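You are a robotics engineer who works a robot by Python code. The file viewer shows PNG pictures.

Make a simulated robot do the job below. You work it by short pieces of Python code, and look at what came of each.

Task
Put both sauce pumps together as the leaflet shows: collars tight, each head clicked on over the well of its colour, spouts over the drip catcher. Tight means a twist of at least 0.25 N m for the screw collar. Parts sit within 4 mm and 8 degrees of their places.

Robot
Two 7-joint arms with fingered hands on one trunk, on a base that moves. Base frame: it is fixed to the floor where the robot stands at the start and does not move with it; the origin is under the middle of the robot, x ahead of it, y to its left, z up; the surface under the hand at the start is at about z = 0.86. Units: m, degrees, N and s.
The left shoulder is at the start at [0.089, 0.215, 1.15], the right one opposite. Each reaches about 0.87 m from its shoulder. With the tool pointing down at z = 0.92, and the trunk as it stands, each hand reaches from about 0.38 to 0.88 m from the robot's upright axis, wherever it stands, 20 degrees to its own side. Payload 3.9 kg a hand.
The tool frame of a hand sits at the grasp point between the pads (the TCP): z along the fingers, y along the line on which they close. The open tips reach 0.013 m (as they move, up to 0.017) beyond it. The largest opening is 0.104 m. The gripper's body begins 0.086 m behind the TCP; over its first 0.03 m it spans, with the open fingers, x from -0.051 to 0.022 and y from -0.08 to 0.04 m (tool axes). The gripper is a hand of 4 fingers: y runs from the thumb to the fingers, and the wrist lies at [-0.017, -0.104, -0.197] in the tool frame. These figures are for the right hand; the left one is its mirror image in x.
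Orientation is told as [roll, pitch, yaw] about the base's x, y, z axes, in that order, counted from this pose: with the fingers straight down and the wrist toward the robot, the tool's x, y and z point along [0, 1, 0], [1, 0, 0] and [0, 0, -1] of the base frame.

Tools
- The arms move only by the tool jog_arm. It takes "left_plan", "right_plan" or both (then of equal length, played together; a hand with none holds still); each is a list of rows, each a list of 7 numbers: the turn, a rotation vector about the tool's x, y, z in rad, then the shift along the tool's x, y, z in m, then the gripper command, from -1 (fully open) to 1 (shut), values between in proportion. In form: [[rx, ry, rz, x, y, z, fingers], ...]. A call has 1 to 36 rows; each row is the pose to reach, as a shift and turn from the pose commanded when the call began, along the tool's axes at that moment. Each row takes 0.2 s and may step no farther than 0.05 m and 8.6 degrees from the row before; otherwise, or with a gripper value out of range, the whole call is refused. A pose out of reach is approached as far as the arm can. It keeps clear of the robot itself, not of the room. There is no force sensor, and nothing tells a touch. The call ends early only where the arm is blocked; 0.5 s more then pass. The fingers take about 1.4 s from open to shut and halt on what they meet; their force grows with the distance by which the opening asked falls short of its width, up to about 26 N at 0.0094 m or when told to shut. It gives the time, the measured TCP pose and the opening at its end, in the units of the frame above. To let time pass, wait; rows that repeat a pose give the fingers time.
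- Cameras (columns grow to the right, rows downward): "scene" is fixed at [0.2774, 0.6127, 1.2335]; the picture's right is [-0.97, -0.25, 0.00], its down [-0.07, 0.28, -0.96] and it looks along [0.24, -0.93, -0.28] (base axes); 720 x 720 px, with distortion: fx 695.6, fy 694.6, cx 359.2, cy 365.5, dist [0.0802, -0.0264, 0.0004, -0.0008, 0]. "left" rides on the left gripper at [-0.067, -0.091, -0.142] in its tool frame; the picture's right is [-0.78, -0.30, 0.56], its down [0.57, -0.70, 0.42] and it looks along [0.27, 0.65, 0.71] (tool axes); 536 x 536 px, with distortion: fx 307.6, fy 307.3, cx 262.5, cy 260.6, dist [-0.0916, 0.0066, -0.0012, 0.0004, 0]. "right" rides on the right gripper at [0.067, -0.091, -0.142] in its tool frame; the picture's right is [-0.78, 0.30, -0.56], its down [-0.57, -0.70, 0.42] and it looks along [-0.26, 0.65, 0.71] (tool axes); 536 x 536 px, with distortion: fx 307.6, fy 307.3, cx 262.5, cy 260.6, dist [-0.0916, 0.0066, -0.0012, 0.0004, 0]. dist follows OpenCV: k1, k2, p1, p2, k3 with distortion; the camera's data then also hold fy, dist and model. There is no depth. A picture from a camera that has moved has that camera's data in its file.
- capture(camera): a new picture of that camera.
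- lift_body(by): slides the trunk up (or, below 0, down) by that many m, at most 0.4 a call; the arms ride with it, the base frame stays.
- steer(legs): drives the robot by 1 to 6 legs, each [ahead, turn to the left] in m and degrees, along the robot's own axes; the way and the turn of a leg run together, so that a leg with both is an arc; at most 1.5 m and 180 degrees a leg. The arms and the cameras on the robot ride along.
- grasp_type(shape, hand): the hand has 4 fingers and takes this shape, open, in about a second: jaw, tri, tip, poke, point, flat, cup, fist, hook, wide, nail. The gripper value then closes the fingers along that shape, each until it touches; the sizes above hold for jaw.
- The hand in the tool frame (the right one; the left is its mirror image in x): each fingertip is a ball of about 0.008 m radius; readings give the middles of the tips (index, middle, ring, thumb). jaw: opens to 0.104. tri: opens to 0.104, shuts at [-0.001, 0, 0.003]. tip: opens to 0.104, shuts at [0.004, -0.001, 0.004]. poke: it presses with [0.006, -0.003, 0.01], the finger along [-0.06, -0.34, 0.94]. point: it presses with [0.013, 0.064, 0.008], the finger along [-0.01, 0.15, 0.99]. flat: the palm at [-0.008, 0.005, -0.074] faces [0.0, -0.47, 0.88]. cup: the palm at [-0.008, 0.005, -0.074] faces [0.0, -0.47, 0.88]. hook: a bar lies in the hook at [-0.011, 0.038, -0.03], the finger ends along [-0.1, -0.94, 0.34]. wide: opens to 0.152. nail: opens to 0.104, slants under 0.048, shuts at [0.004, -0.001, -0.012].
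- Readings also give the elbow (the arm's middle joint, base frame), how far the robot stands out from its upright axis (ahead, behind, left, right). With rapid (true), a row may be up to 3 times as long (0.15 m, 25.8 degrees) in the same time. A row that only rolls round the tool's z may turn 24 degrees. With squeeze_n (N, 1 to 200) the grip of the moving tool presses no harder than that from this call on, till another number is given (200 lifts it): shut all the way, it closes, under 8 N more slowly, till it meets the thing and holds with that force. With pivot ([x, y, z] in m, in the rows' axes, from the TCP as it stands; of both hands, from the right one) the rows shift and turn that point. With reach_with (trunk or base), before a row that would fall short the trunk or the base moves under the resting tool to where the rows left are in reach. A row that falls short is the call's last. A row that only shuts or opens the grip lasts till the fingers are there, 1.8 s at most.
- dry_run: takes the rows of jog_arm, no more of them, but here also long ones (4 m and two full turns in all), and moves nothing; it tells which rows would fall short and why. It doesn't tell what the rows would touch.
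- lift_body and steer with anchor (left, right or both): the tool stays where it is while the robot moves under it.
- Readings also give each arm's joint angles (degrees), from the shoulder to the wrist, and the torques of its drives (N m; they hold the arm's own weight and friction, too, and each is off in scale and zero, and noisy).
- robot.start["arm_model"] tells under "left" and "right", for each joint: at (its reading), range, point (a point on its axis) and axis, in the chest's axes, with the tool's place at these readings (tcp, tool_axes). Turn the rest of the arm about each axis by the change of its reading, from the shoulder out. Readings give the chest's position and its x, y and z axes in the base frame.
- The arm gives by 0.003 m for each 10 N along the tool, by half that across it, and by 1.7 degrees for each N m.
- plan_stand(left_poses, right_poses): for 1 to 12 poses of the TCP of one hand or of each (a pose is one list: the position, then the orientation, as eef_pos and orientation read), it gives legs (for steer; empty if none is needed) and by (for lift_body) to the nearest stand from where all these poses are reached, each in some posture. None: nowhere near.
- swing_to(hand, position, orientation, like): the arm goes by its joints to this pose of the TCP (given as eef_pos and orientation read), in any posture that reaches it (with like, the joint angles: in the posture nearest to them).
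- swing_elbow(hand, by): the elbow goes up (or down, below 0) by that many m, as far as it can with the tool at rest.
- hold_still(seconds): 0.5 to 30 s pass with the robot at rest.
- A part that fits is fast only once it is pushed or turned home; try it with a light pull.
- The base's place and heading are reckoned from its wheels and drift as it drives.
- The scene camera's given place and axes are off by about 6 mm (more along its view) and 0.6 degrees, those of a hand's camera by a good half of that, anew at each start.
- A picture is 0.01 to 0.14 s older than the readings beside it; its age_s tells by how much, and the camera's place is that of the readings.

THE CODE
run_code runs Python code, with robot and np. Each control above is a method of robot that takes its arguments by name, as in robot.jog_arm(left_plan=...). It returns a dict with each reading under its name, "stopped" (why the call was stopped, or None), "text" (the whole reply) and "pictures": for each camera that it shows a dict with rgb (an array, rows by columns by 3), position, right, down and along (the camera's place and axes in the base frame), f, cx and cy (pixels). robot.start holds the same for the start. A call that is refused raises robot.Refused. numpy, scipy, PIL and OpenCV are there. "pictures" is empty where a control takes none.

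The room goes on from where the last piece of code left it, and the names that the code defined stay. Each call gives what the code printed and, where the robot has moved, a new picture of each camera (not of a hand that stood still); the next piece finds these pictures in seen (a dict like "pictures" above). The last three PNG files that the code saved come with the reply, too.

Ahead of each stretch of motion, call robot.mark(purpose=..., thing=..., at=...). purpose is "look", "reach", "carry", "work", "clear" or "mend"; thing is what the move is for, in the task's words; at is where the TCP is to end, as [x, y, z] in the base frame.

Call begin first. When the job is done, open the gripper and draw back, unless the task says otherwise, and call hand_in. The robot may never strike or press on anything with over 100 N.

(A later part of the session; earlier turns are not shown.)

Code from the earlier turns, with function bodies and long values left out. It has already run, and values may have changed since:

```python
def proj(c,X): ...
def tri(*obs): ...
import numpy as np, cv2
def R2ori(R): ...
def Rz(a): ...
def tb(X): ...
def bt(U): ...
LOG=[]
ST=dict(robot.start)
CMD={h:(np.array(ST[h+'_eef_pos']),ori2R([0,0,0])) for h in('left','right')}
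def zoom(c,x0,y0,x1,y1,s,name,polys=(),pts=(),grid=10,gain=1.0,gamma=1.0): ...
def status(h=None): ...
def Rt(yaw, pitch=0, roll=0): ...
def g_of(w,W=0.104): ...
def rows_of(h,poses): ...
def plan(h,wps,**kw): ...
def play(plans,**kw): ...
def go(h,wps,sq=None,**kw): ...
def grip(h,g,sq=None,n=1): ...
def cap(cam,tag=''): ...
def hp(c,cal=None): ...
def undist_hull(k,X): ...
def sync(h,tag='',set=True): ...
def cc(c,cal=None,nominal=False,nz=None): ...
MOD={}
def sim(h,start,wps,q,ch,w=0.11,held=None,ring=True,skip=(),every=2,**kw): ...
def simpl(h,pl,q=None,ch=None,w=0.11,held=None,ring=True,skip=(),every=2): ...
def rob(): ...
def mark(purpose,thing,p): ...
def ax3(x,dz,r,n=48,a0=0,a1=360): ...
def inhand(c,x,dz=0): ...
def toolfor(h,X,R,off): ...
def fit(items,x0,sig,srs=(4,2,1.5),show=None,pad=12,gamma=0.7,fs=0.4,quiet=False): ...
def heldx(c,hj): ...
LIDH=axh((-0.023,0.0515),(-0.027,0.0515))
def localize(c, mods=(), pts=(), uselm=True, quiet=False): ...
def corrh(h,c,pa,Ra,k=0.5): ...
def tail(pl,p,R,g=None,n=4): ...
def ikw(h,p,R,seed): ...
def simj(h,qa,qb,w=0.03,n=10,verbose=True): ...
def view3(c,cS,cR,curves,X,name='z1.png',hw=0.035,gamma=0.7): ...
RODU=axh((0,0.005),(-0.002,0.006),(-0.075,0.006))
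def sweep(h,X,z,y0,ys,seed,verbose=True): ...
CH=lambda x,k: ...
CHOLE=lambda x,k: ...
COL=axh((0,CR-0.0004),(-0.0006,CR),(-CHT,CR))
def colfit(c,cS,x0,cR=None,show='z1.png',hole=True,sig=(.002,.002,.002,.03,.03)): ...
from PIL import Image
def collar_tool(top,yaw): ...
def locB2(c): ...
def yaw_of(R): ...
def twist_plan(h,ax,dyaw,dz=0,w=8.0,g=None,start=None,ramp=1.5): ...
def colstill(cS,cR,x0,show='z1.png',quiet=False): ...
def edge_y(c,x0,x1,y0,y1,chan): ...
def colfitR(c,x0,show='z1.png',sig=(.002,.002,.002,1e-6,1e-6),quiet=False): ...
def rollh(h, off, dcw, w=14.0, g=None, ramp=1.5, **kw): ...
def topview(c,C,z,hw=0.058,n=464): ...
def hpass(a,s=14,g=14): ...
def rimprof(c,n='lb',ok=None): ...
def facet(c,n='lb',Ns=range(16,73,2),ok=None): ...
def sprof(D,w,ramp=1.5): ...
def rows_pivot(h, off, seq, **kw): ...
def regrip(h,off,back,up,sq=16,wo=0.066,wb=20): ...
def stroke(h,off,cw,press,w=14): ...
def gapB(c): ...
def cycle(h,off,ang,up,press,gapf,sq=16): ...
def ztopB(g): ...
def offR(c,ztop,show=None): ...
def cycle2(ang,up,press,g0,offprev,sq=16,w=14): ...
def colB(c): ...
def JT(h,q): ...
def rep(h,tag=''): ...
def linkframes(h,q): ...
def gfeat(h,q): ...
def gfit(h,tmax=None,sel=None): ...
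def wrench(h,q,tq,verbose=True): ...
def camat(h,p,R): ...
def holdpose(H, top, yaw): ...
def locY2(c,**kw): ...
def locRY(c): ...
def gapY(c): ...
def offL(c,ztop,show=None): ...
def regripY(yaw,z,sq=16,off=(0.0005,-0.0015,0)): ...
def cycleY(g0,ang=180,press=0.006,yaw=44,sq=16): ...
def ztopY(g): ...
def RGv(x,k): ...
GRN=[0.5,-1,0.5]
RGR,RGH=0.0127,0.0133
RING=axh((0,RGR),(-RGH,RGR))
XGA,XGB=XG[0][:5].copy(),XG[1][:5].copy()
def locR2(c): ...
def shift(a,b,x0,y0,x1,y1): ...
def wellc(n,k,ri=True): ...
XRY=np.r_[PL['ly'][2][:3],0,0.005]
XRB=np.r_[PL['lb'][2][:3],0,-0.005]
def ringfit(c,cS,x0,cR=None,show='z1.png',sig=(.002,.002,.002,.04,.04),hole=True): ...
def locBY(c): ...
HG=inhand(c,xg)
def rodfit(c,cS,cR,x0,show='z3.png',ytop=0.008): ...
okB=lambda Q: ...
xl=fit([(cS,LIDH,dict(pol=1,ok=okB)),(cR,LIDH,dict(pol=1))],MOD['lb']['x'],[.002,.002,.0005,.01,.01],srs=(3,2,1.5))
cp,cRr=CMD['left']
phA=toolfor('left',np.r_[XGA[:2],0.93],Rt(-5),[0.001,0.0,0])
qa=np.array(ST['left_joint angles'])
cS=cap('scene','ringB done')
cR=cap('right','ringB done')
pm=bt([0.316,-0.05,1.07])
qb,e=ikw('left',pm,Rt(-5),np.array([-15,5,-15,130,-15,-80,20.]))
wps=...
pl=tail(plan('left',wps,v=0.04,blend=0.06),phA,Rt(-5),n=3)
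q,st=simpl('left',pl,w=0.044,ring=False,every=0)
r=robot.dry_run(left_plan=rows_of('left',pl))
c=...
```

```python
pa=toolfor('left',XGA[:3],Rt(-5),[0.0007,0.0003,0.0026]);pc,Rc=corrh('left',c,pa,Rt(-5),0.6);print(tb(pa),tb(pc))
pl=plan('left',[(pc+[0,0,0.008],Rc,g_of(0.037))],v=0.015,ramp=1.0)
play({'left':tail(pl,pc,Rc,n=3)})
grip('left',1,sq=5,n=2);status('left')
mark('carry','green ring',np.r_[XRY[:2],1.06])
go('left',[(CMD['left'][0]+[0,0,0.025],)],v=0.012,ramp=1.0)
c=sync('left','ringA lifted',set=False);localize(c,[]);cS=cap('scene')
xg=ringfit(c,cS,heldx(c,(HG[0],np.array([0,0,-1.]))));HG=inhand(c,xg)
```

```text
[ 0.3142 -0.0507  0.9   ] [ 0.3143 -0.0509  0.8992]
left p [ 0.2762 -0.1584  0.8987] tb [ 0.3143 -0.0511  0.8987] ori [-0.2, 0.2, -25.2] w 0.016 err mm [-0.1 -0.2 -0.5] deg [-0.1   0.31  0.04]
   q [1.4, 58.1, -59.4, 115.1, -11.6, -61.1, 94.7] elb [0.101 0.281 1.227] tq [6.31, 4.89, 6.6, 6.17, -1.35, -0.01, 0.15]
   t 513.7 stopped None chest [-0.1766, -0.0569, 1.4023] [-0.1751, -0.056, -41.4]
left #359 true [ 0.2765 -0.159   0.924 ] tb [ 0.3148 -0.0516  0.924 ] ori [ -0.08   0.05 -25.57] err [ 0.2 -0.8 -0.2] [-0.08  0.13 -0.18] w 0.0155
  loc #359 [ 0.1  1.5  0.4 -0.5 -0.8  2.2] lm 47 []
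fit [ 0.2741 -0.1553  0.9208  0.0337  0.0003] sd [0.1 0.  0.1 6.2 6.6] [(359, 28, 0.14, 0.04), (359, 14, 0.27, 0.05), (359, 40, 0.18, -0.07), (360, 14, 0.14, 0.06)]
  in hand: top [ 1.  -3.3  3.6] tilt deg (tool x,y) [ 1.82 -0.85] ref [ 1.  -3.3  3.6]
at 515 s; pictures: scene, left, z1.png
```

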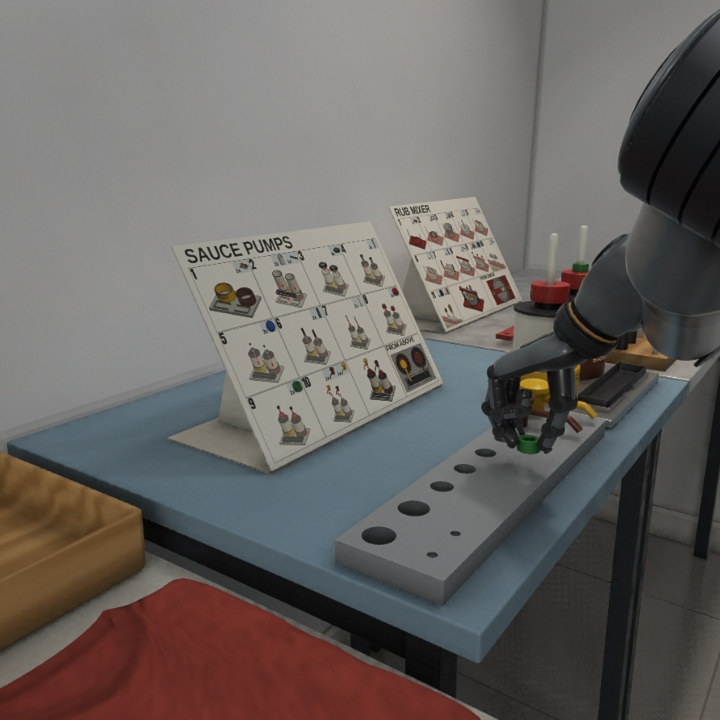

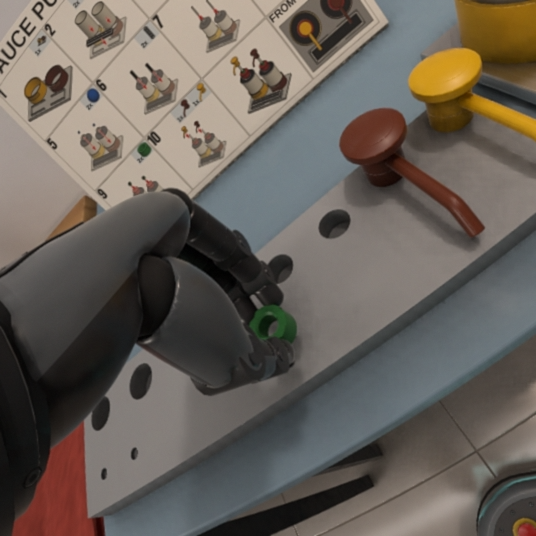

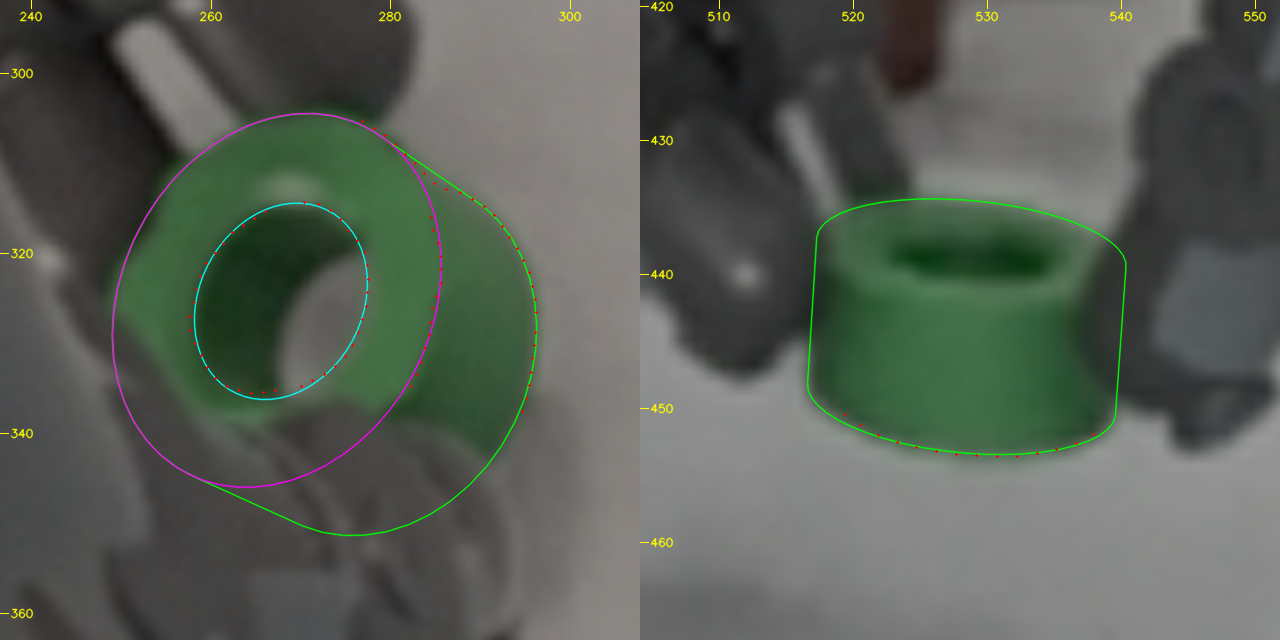

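```python
Hm=(HG[0],HG[1]*0.7+np.array([0,0,-0.3]))
ph,Rh=holdpose(Hm,np.r_[XRY[:2],1.139],-15)
wps=[(bt([0.318,-0.06,0.99]),Rt(-8)),(bt([0.37,-0.24,1.16]),Rt(-15)),(ph+[0,0,0.016],Rh)]
pl=tail(plan('left',wps,v=0.04,blend=0.06,ramp=2.5),ph,Rh,n=4)
q,st=simpl('left',pl,w=0.025,held=(0.008,0.010,0.014),ring=False,every=0)
r=robot.dry_run(left_plan=rows_of('left',pl));print(r['text'][:60])
if 'short' not in r['text']:
    play({'left':pl});status('left')
    c=sync('left','ringA hover',set=False);cS=cap('scene');cR=cap('right')
    def locYB(c):localize(c,[('ly',LIDH,dict(pol=1,ok=lambda Q:(Q[:,0]>320)|(Q[:,1]>385))),('lb',LIDH,dict(pol=1))],uselm=True)
    locYB(c);locR2(cR)
    xg=ringfit(c,cS,heldx(c,HG),cR=None,show=None);HG=inhand(c,xg)
    xr=rodfit(c,cS,cR,XRY,show=None)
    print('ring bottom',tb(ax3(xg,-RGH,0)[0]),'rod',tb(xr[:3]))
    view3(c,cS,cR,[(RING,xg),(RODU,xr)],np.r_[XRY[:2],1.12],name='z2.png',hw=0.03)
```

```text
worst (-0.0, 'held', 'rodY', 17) emax 0.0002 q [ 53.  25. -58.  98.  23. -89.  76.]
every row is in reach
left fingertips at the last pose, as n
left p [ 0.2597 -0.4795  1.1423] tb [ 0.4118 -0.3574  1.1423] ori [-1.2, -0.7, -35.3] w 0.0163 err mm [ 0.7 -0.7 -0.4] deg [ 0.02 -0.14  0.14]
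   q [53.8, 25.3, -58.4, 97.6, 22.8, -89.2, 76.2] elb [0.264 0.036 1.263] tq [18.07, 1.54, 10.95, 5.05, -1.57, 0.31, 0.14]
   t 518.8 stopped None chest [-0.1764, -0.0571, 1.402] [-0.1751, -0.056, -41.4]
left #361 true [ 0.2596 -0.479   1.1418] tb [ 0.4115 -0.357   1.1418] ori [ -1.27  -0.71 -35.52] err [ 0.5 -0.1 -0.8] [-0.06 -0.1   0.08] w 0.0163
  loc #361 [ 0.4  0.1 -0.1  0.5 -5.   1.8] lm 23 [('ly', 185, 0.19), ('lb', 220, 0.13)]
fit [ 0.257  -0.4764  1.1397  0.0166  0.0097] sd [0.1 0.  0.1 6.9 6.1] [(361, 28, 0.19, -0.1), (361, 14, 0.19, 0.02), (361, 43, 0.38, 0.38), (362, 10, 0.05, -0.05)]
  in hand: top [ 0.2 -3.9  1.9] tilt deg (tool x,y) [ 1.53 -1.93] ref [ 0.2 -3.9  1.9]
fit [ 0.257  -0.4758  1.1177  0.0013 -0.0132] sd [0.2 0.1 0.3 2.8 5.9] [(361, 40, 0.21, 0.18), (362, 50, 0.61, -0.61), (363, 49, 0.25, -0.07)]
ring bottom [ 0.408  -0.3554  1.1265] rod [ 0.408  -0.3549  1.1177]
at 519 s; pictures: scene, left, z2.png
```

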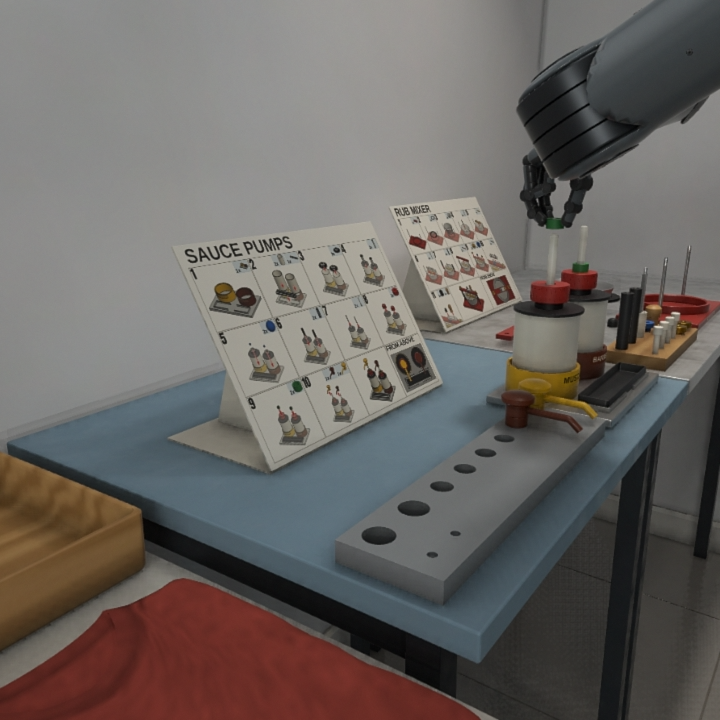

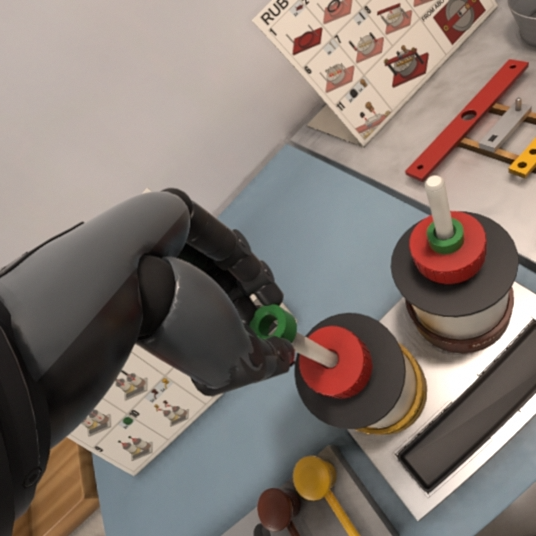

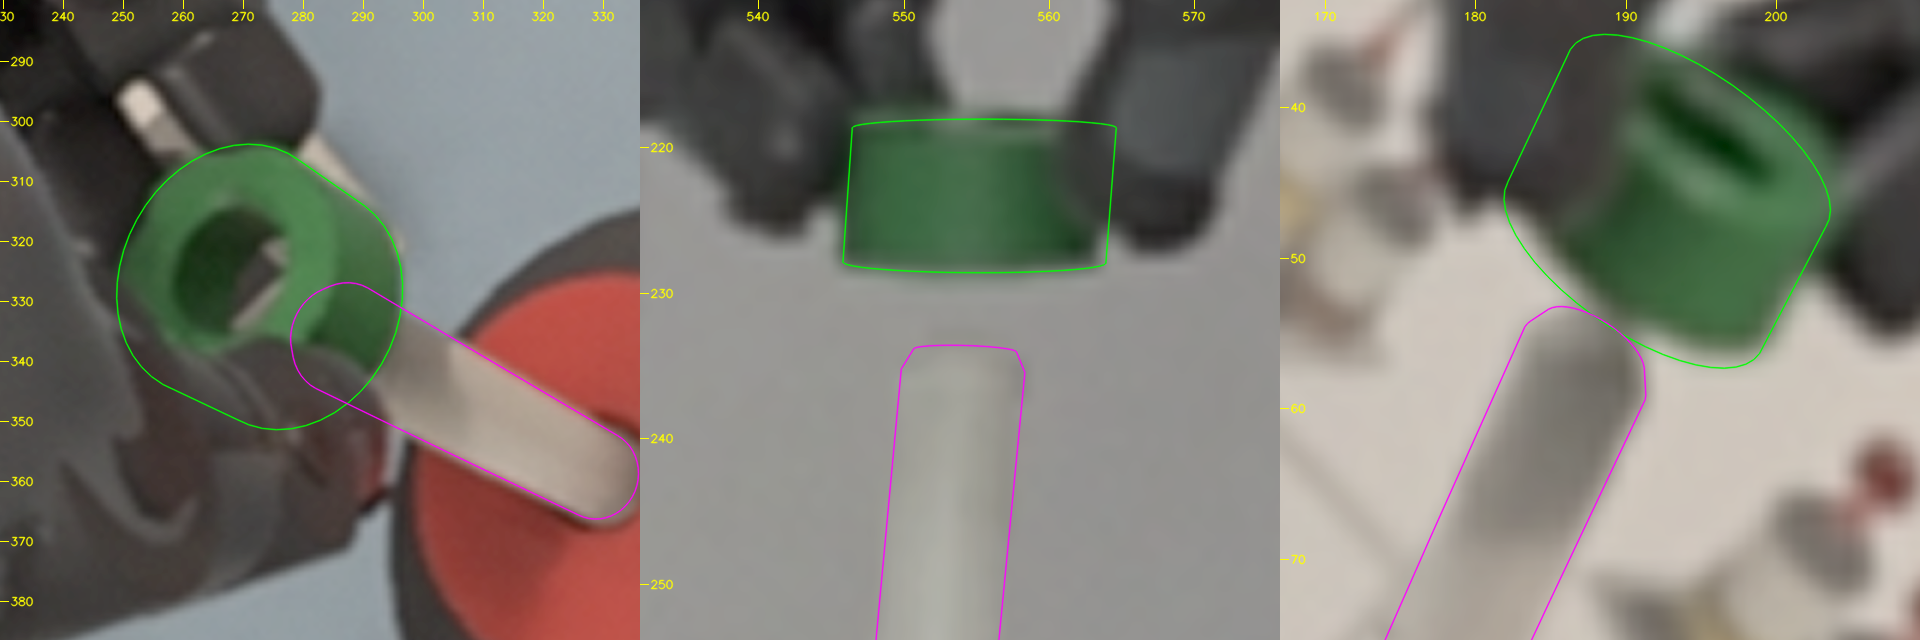

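```python
cp,cRr=CMD['left']
go('left',[(cp+bt([0.0002,0.0003,-0.026]),)],v=0.005,ramp=1.0)
c=rep('left','ring on rod');cS=cap('scene');cR=cap('right');locYB(c);locR2(cR)
xg=heldx(c,HG)
view3(c,cS,cR,[(RING,xg),(RODU,xr)],np.r_[XRY[:2],1.105],name='z2.png',hw=0.035)
```

```text
ring on rod #364 err [ 0.1  0.6 -1.6] [0.4 0.1 0.9] [ 0.02 -0.14  0.14] cam [-0.03 -0.18  0.05] w 0.0163 tq [17.39, 1.5, 10.65, 4.88, -1.74, 0.36, 0.22] q [ 52.  25. -60.  96.  21. -86.  77.]
  loc #364 [ 0.1  0.3 -2.1  0.8 -2.7  1.6] lm 19 [('ly', 187, 0.16), ('lb', 225, 0.14)]
at 521 s; pictures: scene, left, z2.png
```

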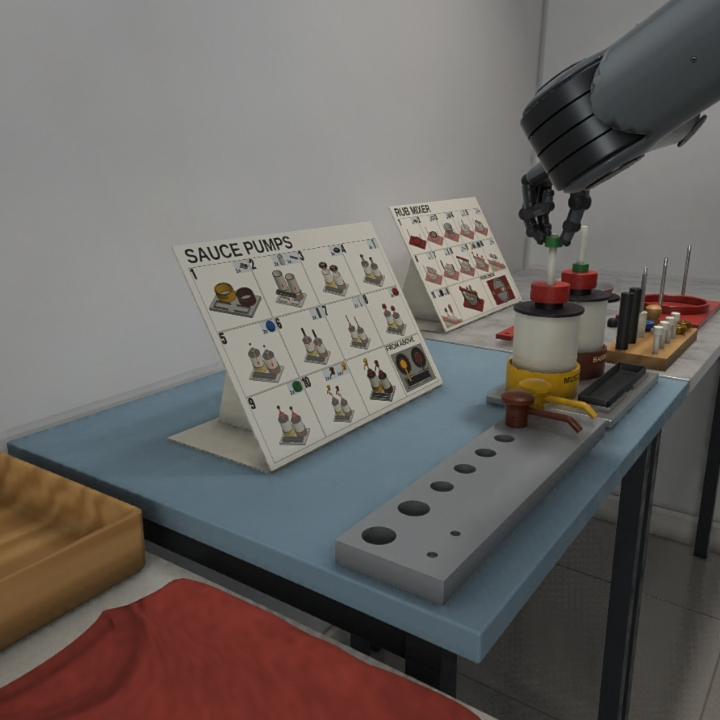

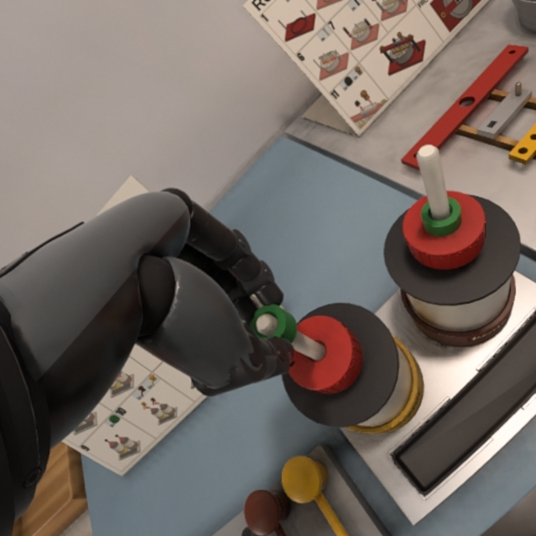

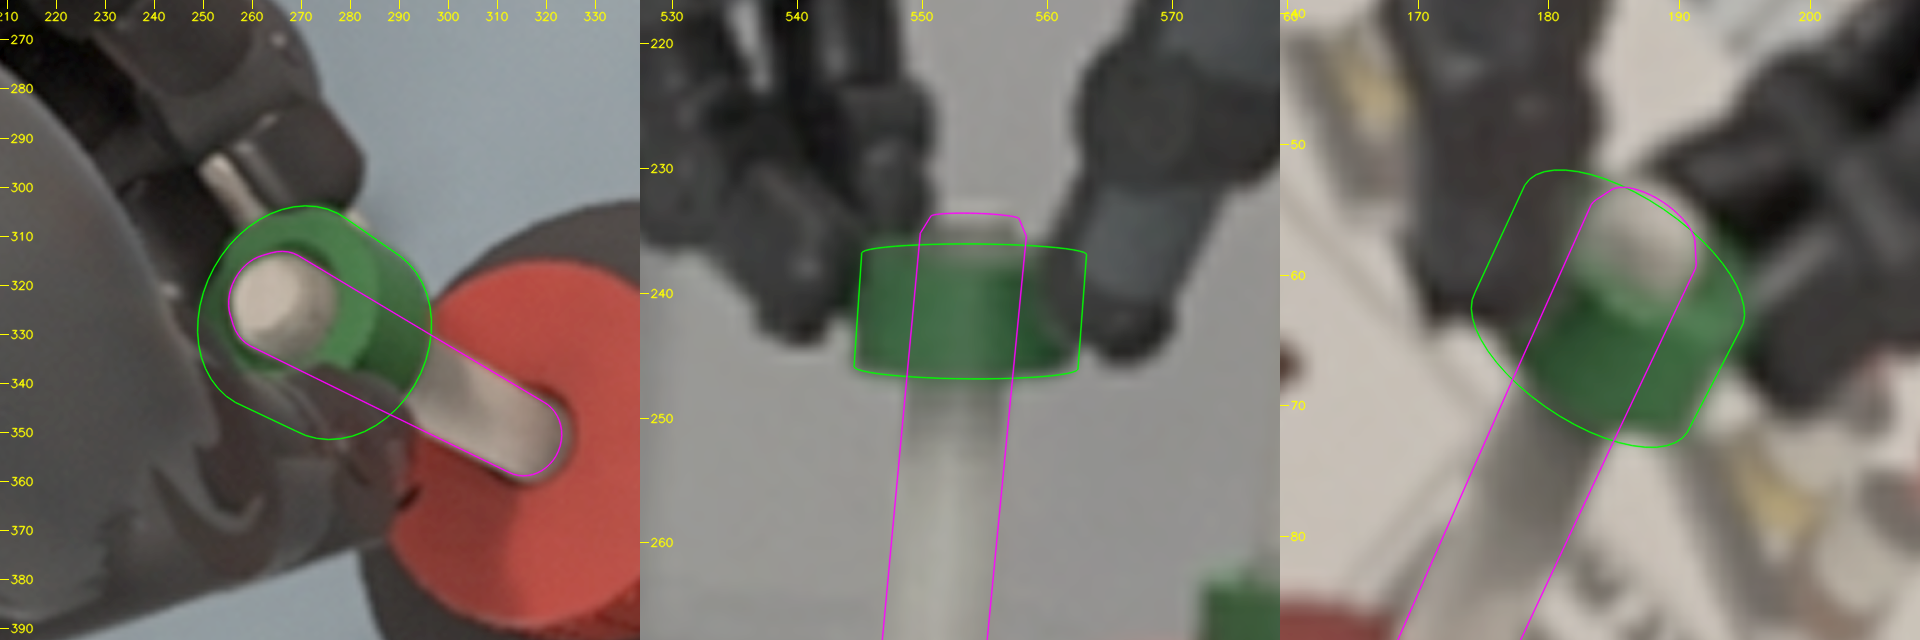

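```python
cp,cRr=CMD['left']
tgt=bt([0.4104,-0.3515,1.0578]);d=tgt-xg[:3];print(tb(d))
mid=np.r_[(bt([0.4083,-0.3546,0])-xg[:3])[:2],d[2]+0.010]
pl=tail(plan('left',[(cp+mid,)],v=0.012,ramp=1.5),cp+d,cRr,n=5)
play({'left':pl});c=rep('left','ring down');cS=cap('scene');cR=cap('right');locR2(cR)
okY=lambda Q:(Q[:,1]>308)|(Q[:,0]<528)
xl=fit([(cS,LIDH,dict(pol=1,ok=okY)),(cR,LIDH,dict(pol=1))],MOD['ly']['x'],[.002,.002,.0005,.01,.01],srs=(3,2,1.5));print('lid',tb(xl[:3]))
MOD['ly']['x']=np.r_[xl[:3],0,0];locYB(c)
xg=heldx(c,HG);print(tb(xg[:3]))
view3(c,cS,cR,[(RING,xg),(COL,np.r_[xl[:2],1.043,0,0])],np.r_[XRY[:2],1.05],name='z2.png',hw=0.04)
```

```text
[ 0.0026  0.0035 -0.0557]
ring down #367 err [-0.4  0.3  0.6] [-0.8 -0.7  1.6] [-0.04 -0.22  0.14] cam [ 0.02 -0.22  0.1 ] w 0.0164 tq [16.71, 2.19, 10.27, 4.77, -1.73, -0.1, 0.14] q [ 49.  24. -64.  91.  17. -80.  79.]
fit [ 0.2584 -0.4751  1.0309 -0.0037 -0.0042] sd [0.2 0.1 0.1 2.8 2.9] [(368, 65, 0.15, 0.12), (369, 88, 0.08, 0.03)]
lid [ 0.4091 -0.3538  1.0309]
  loc #367 [ 0.7  0.7 -1.  -2.3 -2.4  0.7] lm 13 [('ly', 199, 0.15), ('lb', 240, 0.16)]
[ 0.4101 -0.3521  1.0595]
at 523 s; pictures: scene, left, z2.png
```

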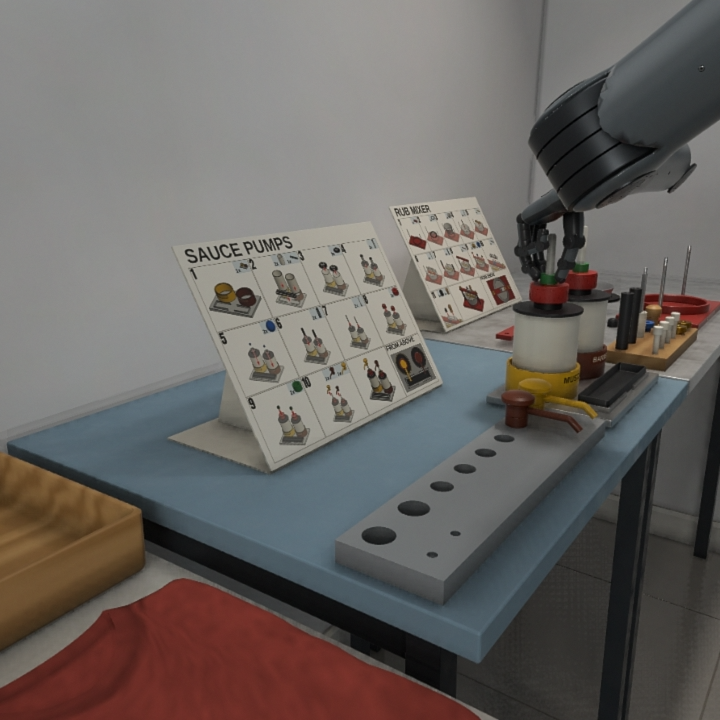

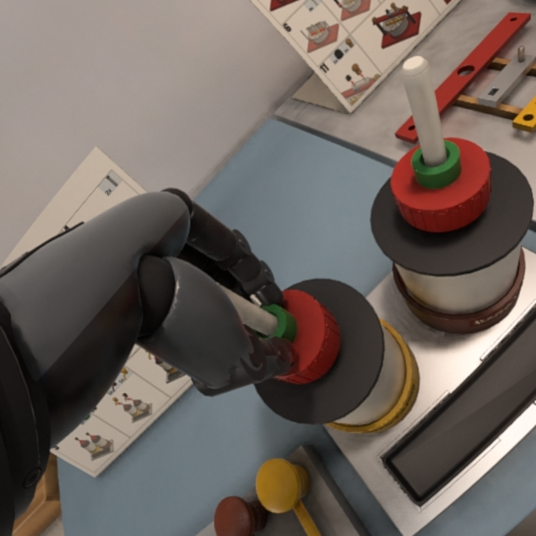

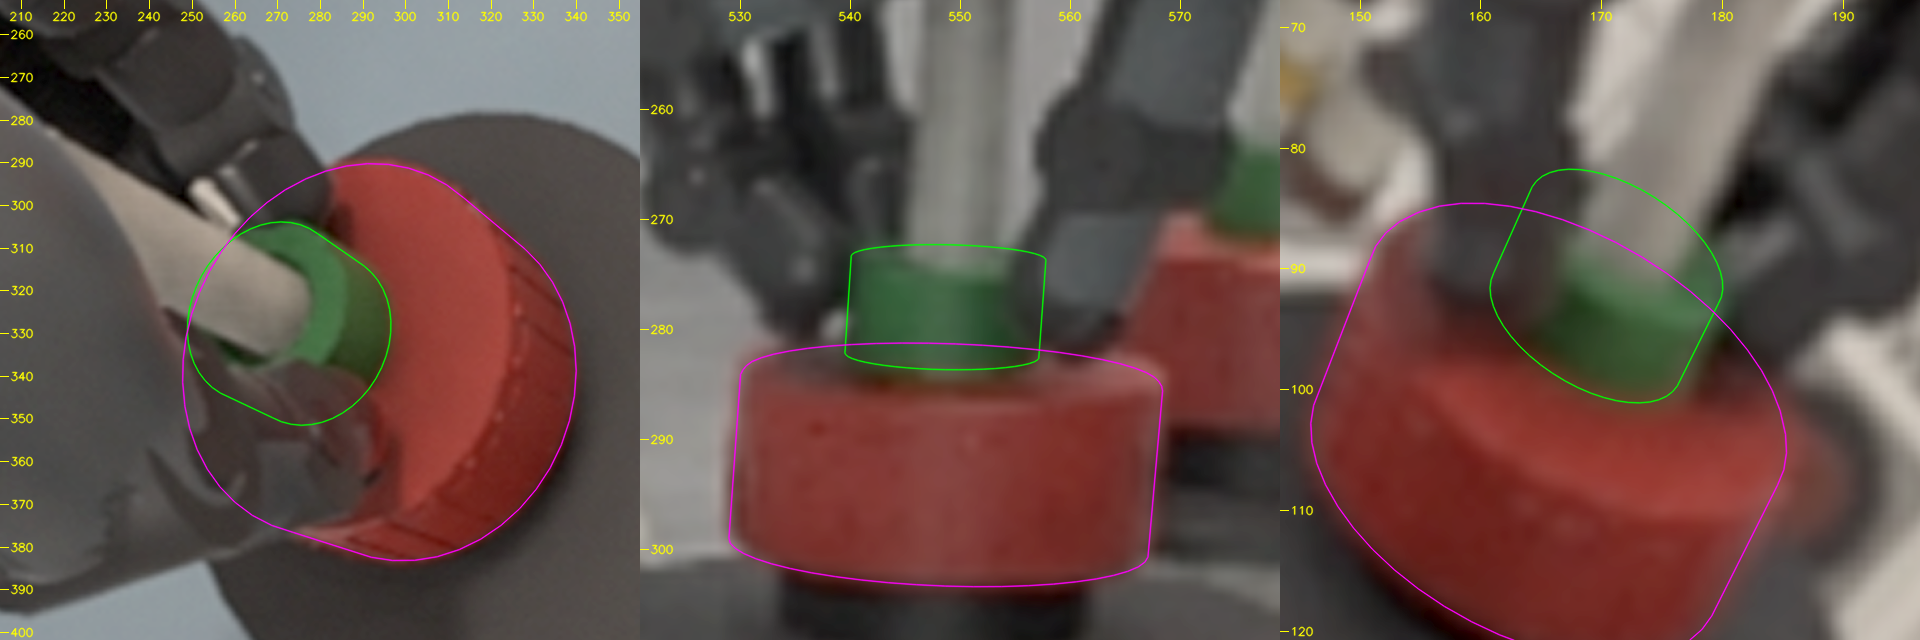

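```python
Image.fromarray(np.hstack([zoom(LOG[337],265,95,485,305,4.5,None,gamma=0.6,grid=20)[:940],zoom(LOG[358],325,40,536,250,4.5,None,gamma=0.6,grid=20)[:940]])).save('z1.png')
Image.fromarray(np.hstack([zoom(LOG[335],495,365,615,440,9,None,gamma=0.6)[:670],zoom(LOG[336],10,65,110,140,9,None,gamma=0.6)[:670]])).save('z2.png')
Image.fromarray(np.hstack([zoom(LOG[337],195,5,335,160,6,None,gamma=0.7,grid=20),zoom(LOG[358],160,0,300,155,6,None,gamma=0.7,grid=20)])).save('z3.png')
```

```text
at 523 s; pictures: z1.png, z2.png, z3.png
```

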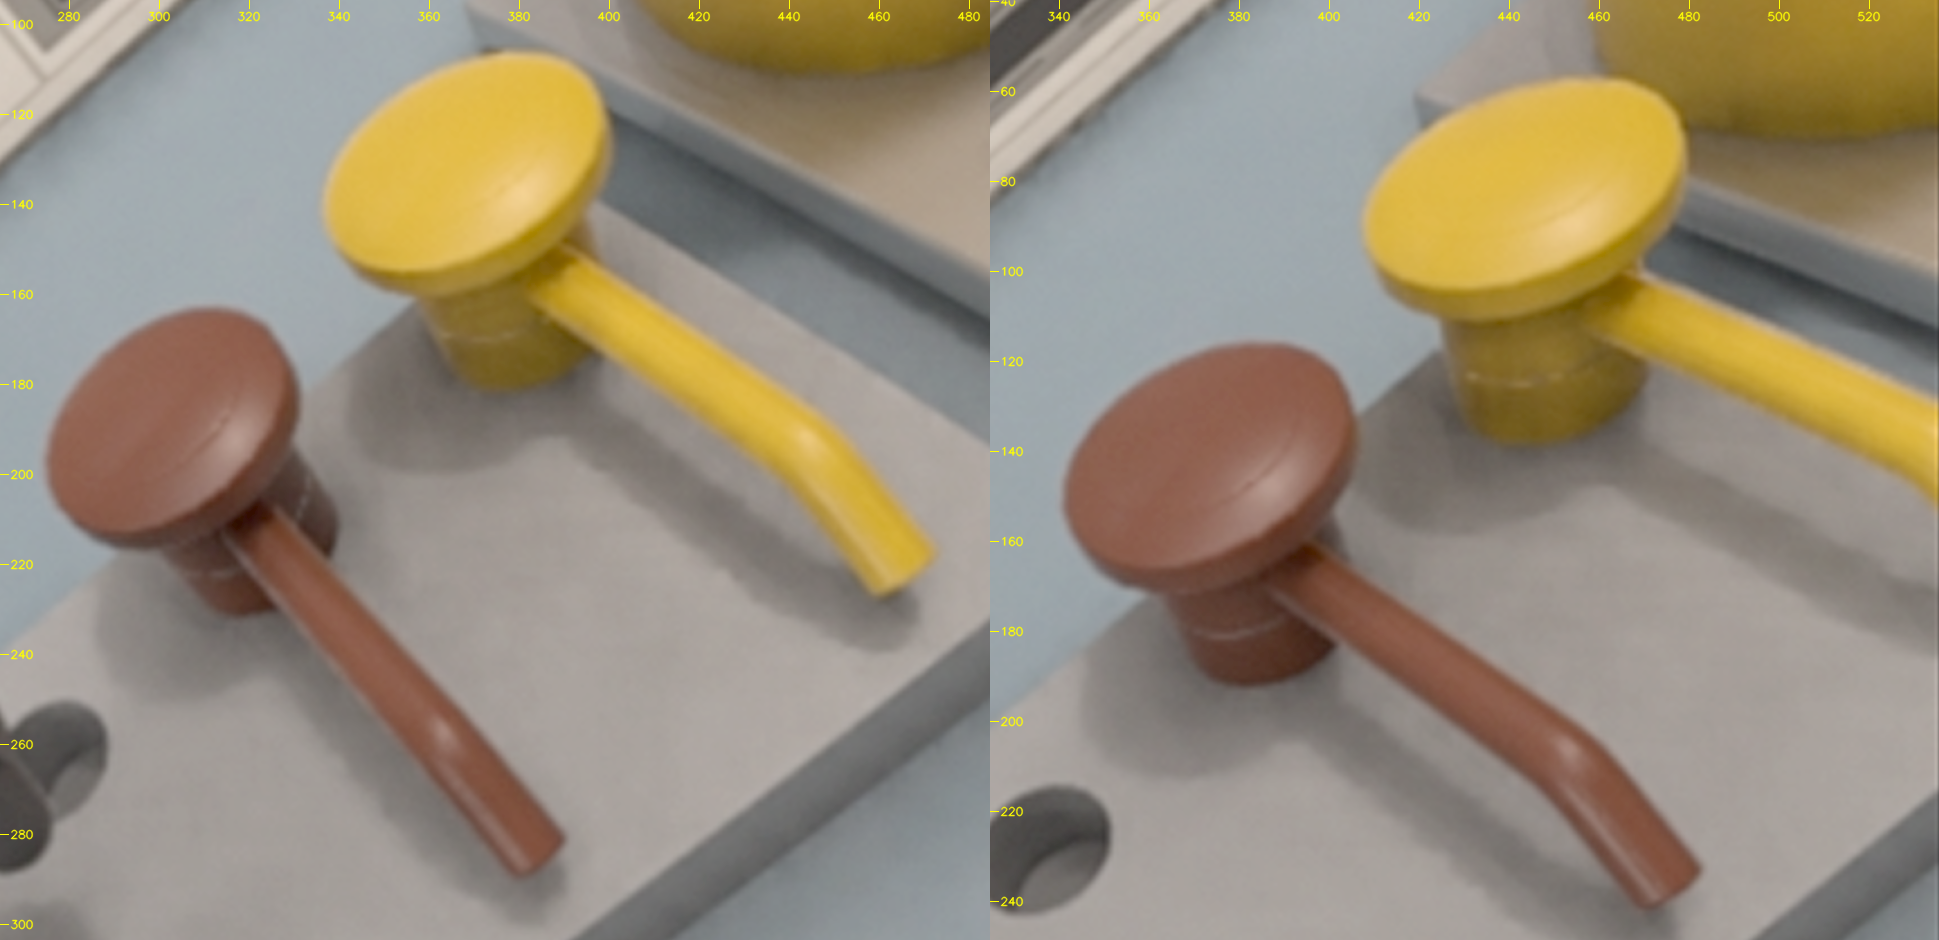

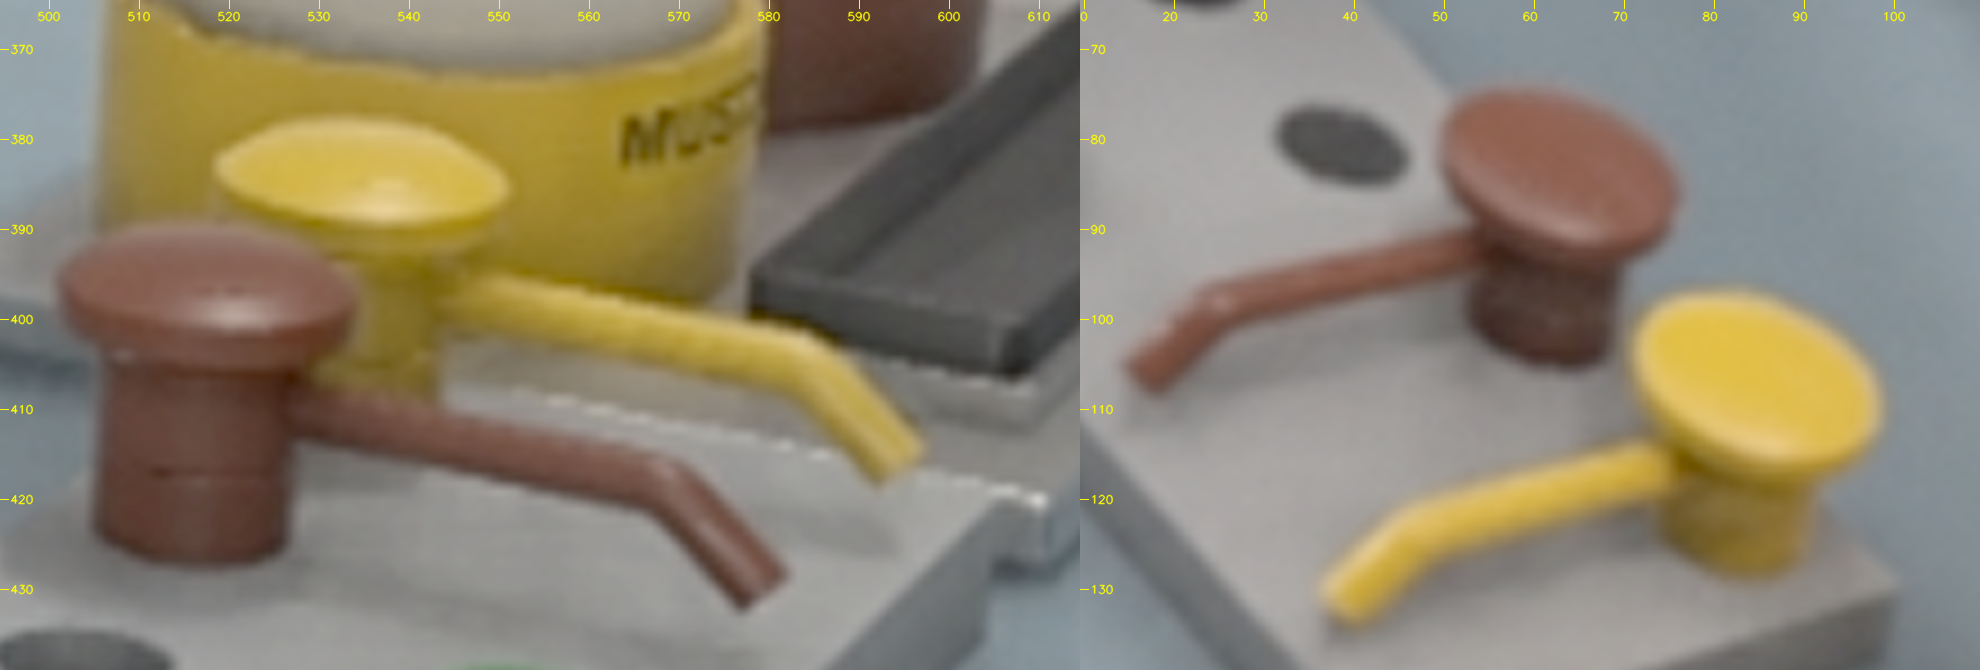

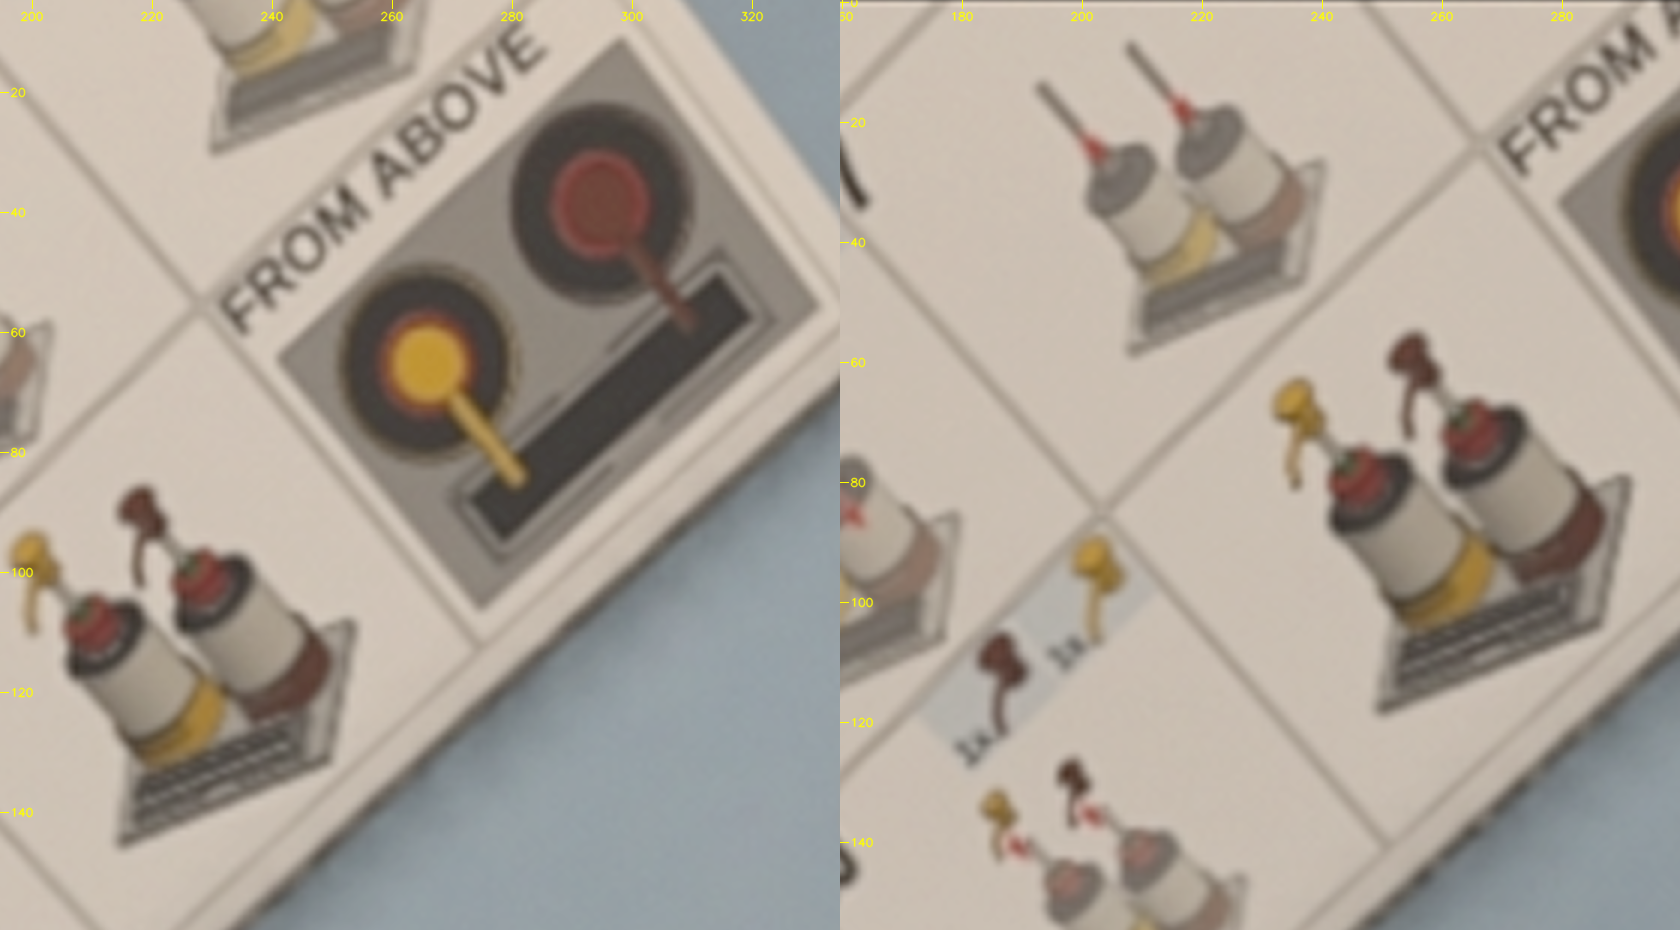

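```python
k337,k358,k335,k336=[cc(LOG[i]) for i in (337,358,335,336)]
tipB,e=tri((k337,(385,285.5)),(k358,(477,237.5)),(k335,(579.8,430.3)),(k336,(16.3,107)));print('tipB',tb(tipB),e)
kneeB,e=tri((k337,(363,257)),(k358,(453,208)),(k335,(568.3,418.3)),(k336,(25,98.5)));print('kneeB',tb(kneeB),e)
tipY,e=tri((k337,(466.5,222)),(k335,(594.7,416.7)),(k336,(38.5,132)));print('tipY',tb(tipY),e)
kneeY,e=tri((k337,(443.5,192.5)),(k335,(583.3,404.8)),(k336,(46.5,123.5)));print('kneeY',tb(kneeY),e)
capB,e=tri((k337,(303,187)),(k358,(373,140.5)),(k335,(517.5,395)),(k336,(63,82.5)));print('capB',tb(capB),e)
capY,e=tri((k337,(368,130)),(k358,(443.5,80)),(k335,(534.8,383)),(k336,(85,105.5)));print('capY',tb(capY),e)
# x: top centre, tilt, r_cap, rim top dz, rim bottom dz, r_rim_bottom, r_stem, L
def CAPv(x,k):return undist_hull(k,np.vstack([ax3(x,0,0.006),ax3(x,-0.3*x[6],0.62*x[5]),ax3(x,-x[6],x[5]),ax3(x,-x[7],x[8])]))
def STMv(x,k):return undist_hull(k,np.vstack([ax3(x,-0.012,x[9]),ax3(x,-x[10],x[9])]))
BRN=[-1,0.3,0.7];YEL=[-0.5,-0.5,1]
def below(x,k,dz):
    a=proj(k,ax3(x,0,0)[0]);b=proj(k,ax3(x,-0.04,0)[0]);d=(b-a)/np.linalg.norm(b-a);s=(proj(k,ax3(x,-dz,0)[0])-a)@d
    return lambda Q:(Q-a)@d>s
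XH={}
for n,c0,ch in (('B',capB,BRN),('Y',capY,YEL)):
    x0=np.r_[c0[:2],c0[2]+0.002,0,0,0.021,0.005,0.010,0.020,0.0135,c0[2]+0.002-0.884]
    its=[]
    for i in (337,358,213,336)+((335,) if n=='B' else ()):
        k=cc(LOG[i]);bl=below(x0,k,0.012);bs=below(x0,k,0.034)
        its+=[(LOG[i],CAPv,dict(chan=ch,pol=1,th=3,ok=lambda Q,bl=bl:~bl(Q))),(LOG[i],STMv,dict(chan=ch,pol=1,th=2,ok=bs))]
    x=fit(its,x0,[.003,.003,.003,1e-6,1e-6,.002,.002,.002,.002,.002,.003],srs=(4,2,1.5),show='z1.png' if n=='B' else 'z2.png');XH[n]=x;print(n,tb(x[:3]),x[5:])
```

```text
tipB [ 0.2908 -0.1732  0.8936] [[-0.0, -0.7], [-1.1, -0.4], [0.4, 0.2], [-0.3, 0.1]]
kneeB [ 0.307  -0.1734  0.9071] [[0.4, 1.4], [-0.2, 0.4], [0.0, -0.4], [0.5, 0.0]]
tipY [ 0.2906 -0.2328  0.8937] [[-0.8, -0.1], [0.2, -0.1], [-0.0, 0.2]]
kneeY [ 0.3061 -0.2326  0.9076] [[-0.1, 2.4], [0.7, -0.2], [1.1, -0.2]]
capB [ 0.3754 -0.174   0.9237] [[-1.7, -0.1], [-0.5, -0.9], [0.8, 0.5], [0.2, 0.5]]
capY [ 0.3748 -0.2334  0.9246] [[-1.5, -0.6], [-1.2, -1.1], [0.7, 0.4], [-0.2, 0.6]]
fit [ 0.291  -0.2945  0.9277  0.      0.      0.0216  0.0038  0.0097  0.0211  0.0144  0.0432] sd [0.  0.  1.2 0.1 1.2 1.2 0.1 0.1 1.2] [(337, 67, 0.04, 0.03), (337, 27, 0.33, 0.16), (358, 73, 0.11, 0.11), (358, 34, 0.11, 0.04), (213, 52, 0.12, -0.01), (213, 32, 0.13, -0.1), (336, 30, 0.24, -0.24), (336, 13, 0.72, -0.72), (335, 11, 0.45, -0.45), (335, 24, 0.37, 0.08)]
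B [ 0.376  -0.1733  0.9277] [0.0216 0.0038 0.0097 0.0211 0.0144 0.0432]
fit [ 0.2696 -0.3505  0.9279  0.      0.      0.0218  0.0042  0.0098  0.0212  0.0145  0.0436] sd [0.  0.1 1.2 0.1 1.2 1.4 0.2 0.  1.2] [(337, 70, 0.07, 0.03), (337, 35, 0.17, 0.17), (358, 76, 0.14, -0.03), (358, 43, 0.1, 0.09), (213, 55, 0.06, 0.05), (213, 26, 0.19, -0.19), (336, 29, 0.2, -0.2), (336, 18, 0.29, -0.29)]
Y [ 0.3757 -0.2332  0.9279] [0.0218 0.0042 0.0098 0.0212 0.0145 0.0436]
at 523 s; pictures: z1.png, z2.png
```

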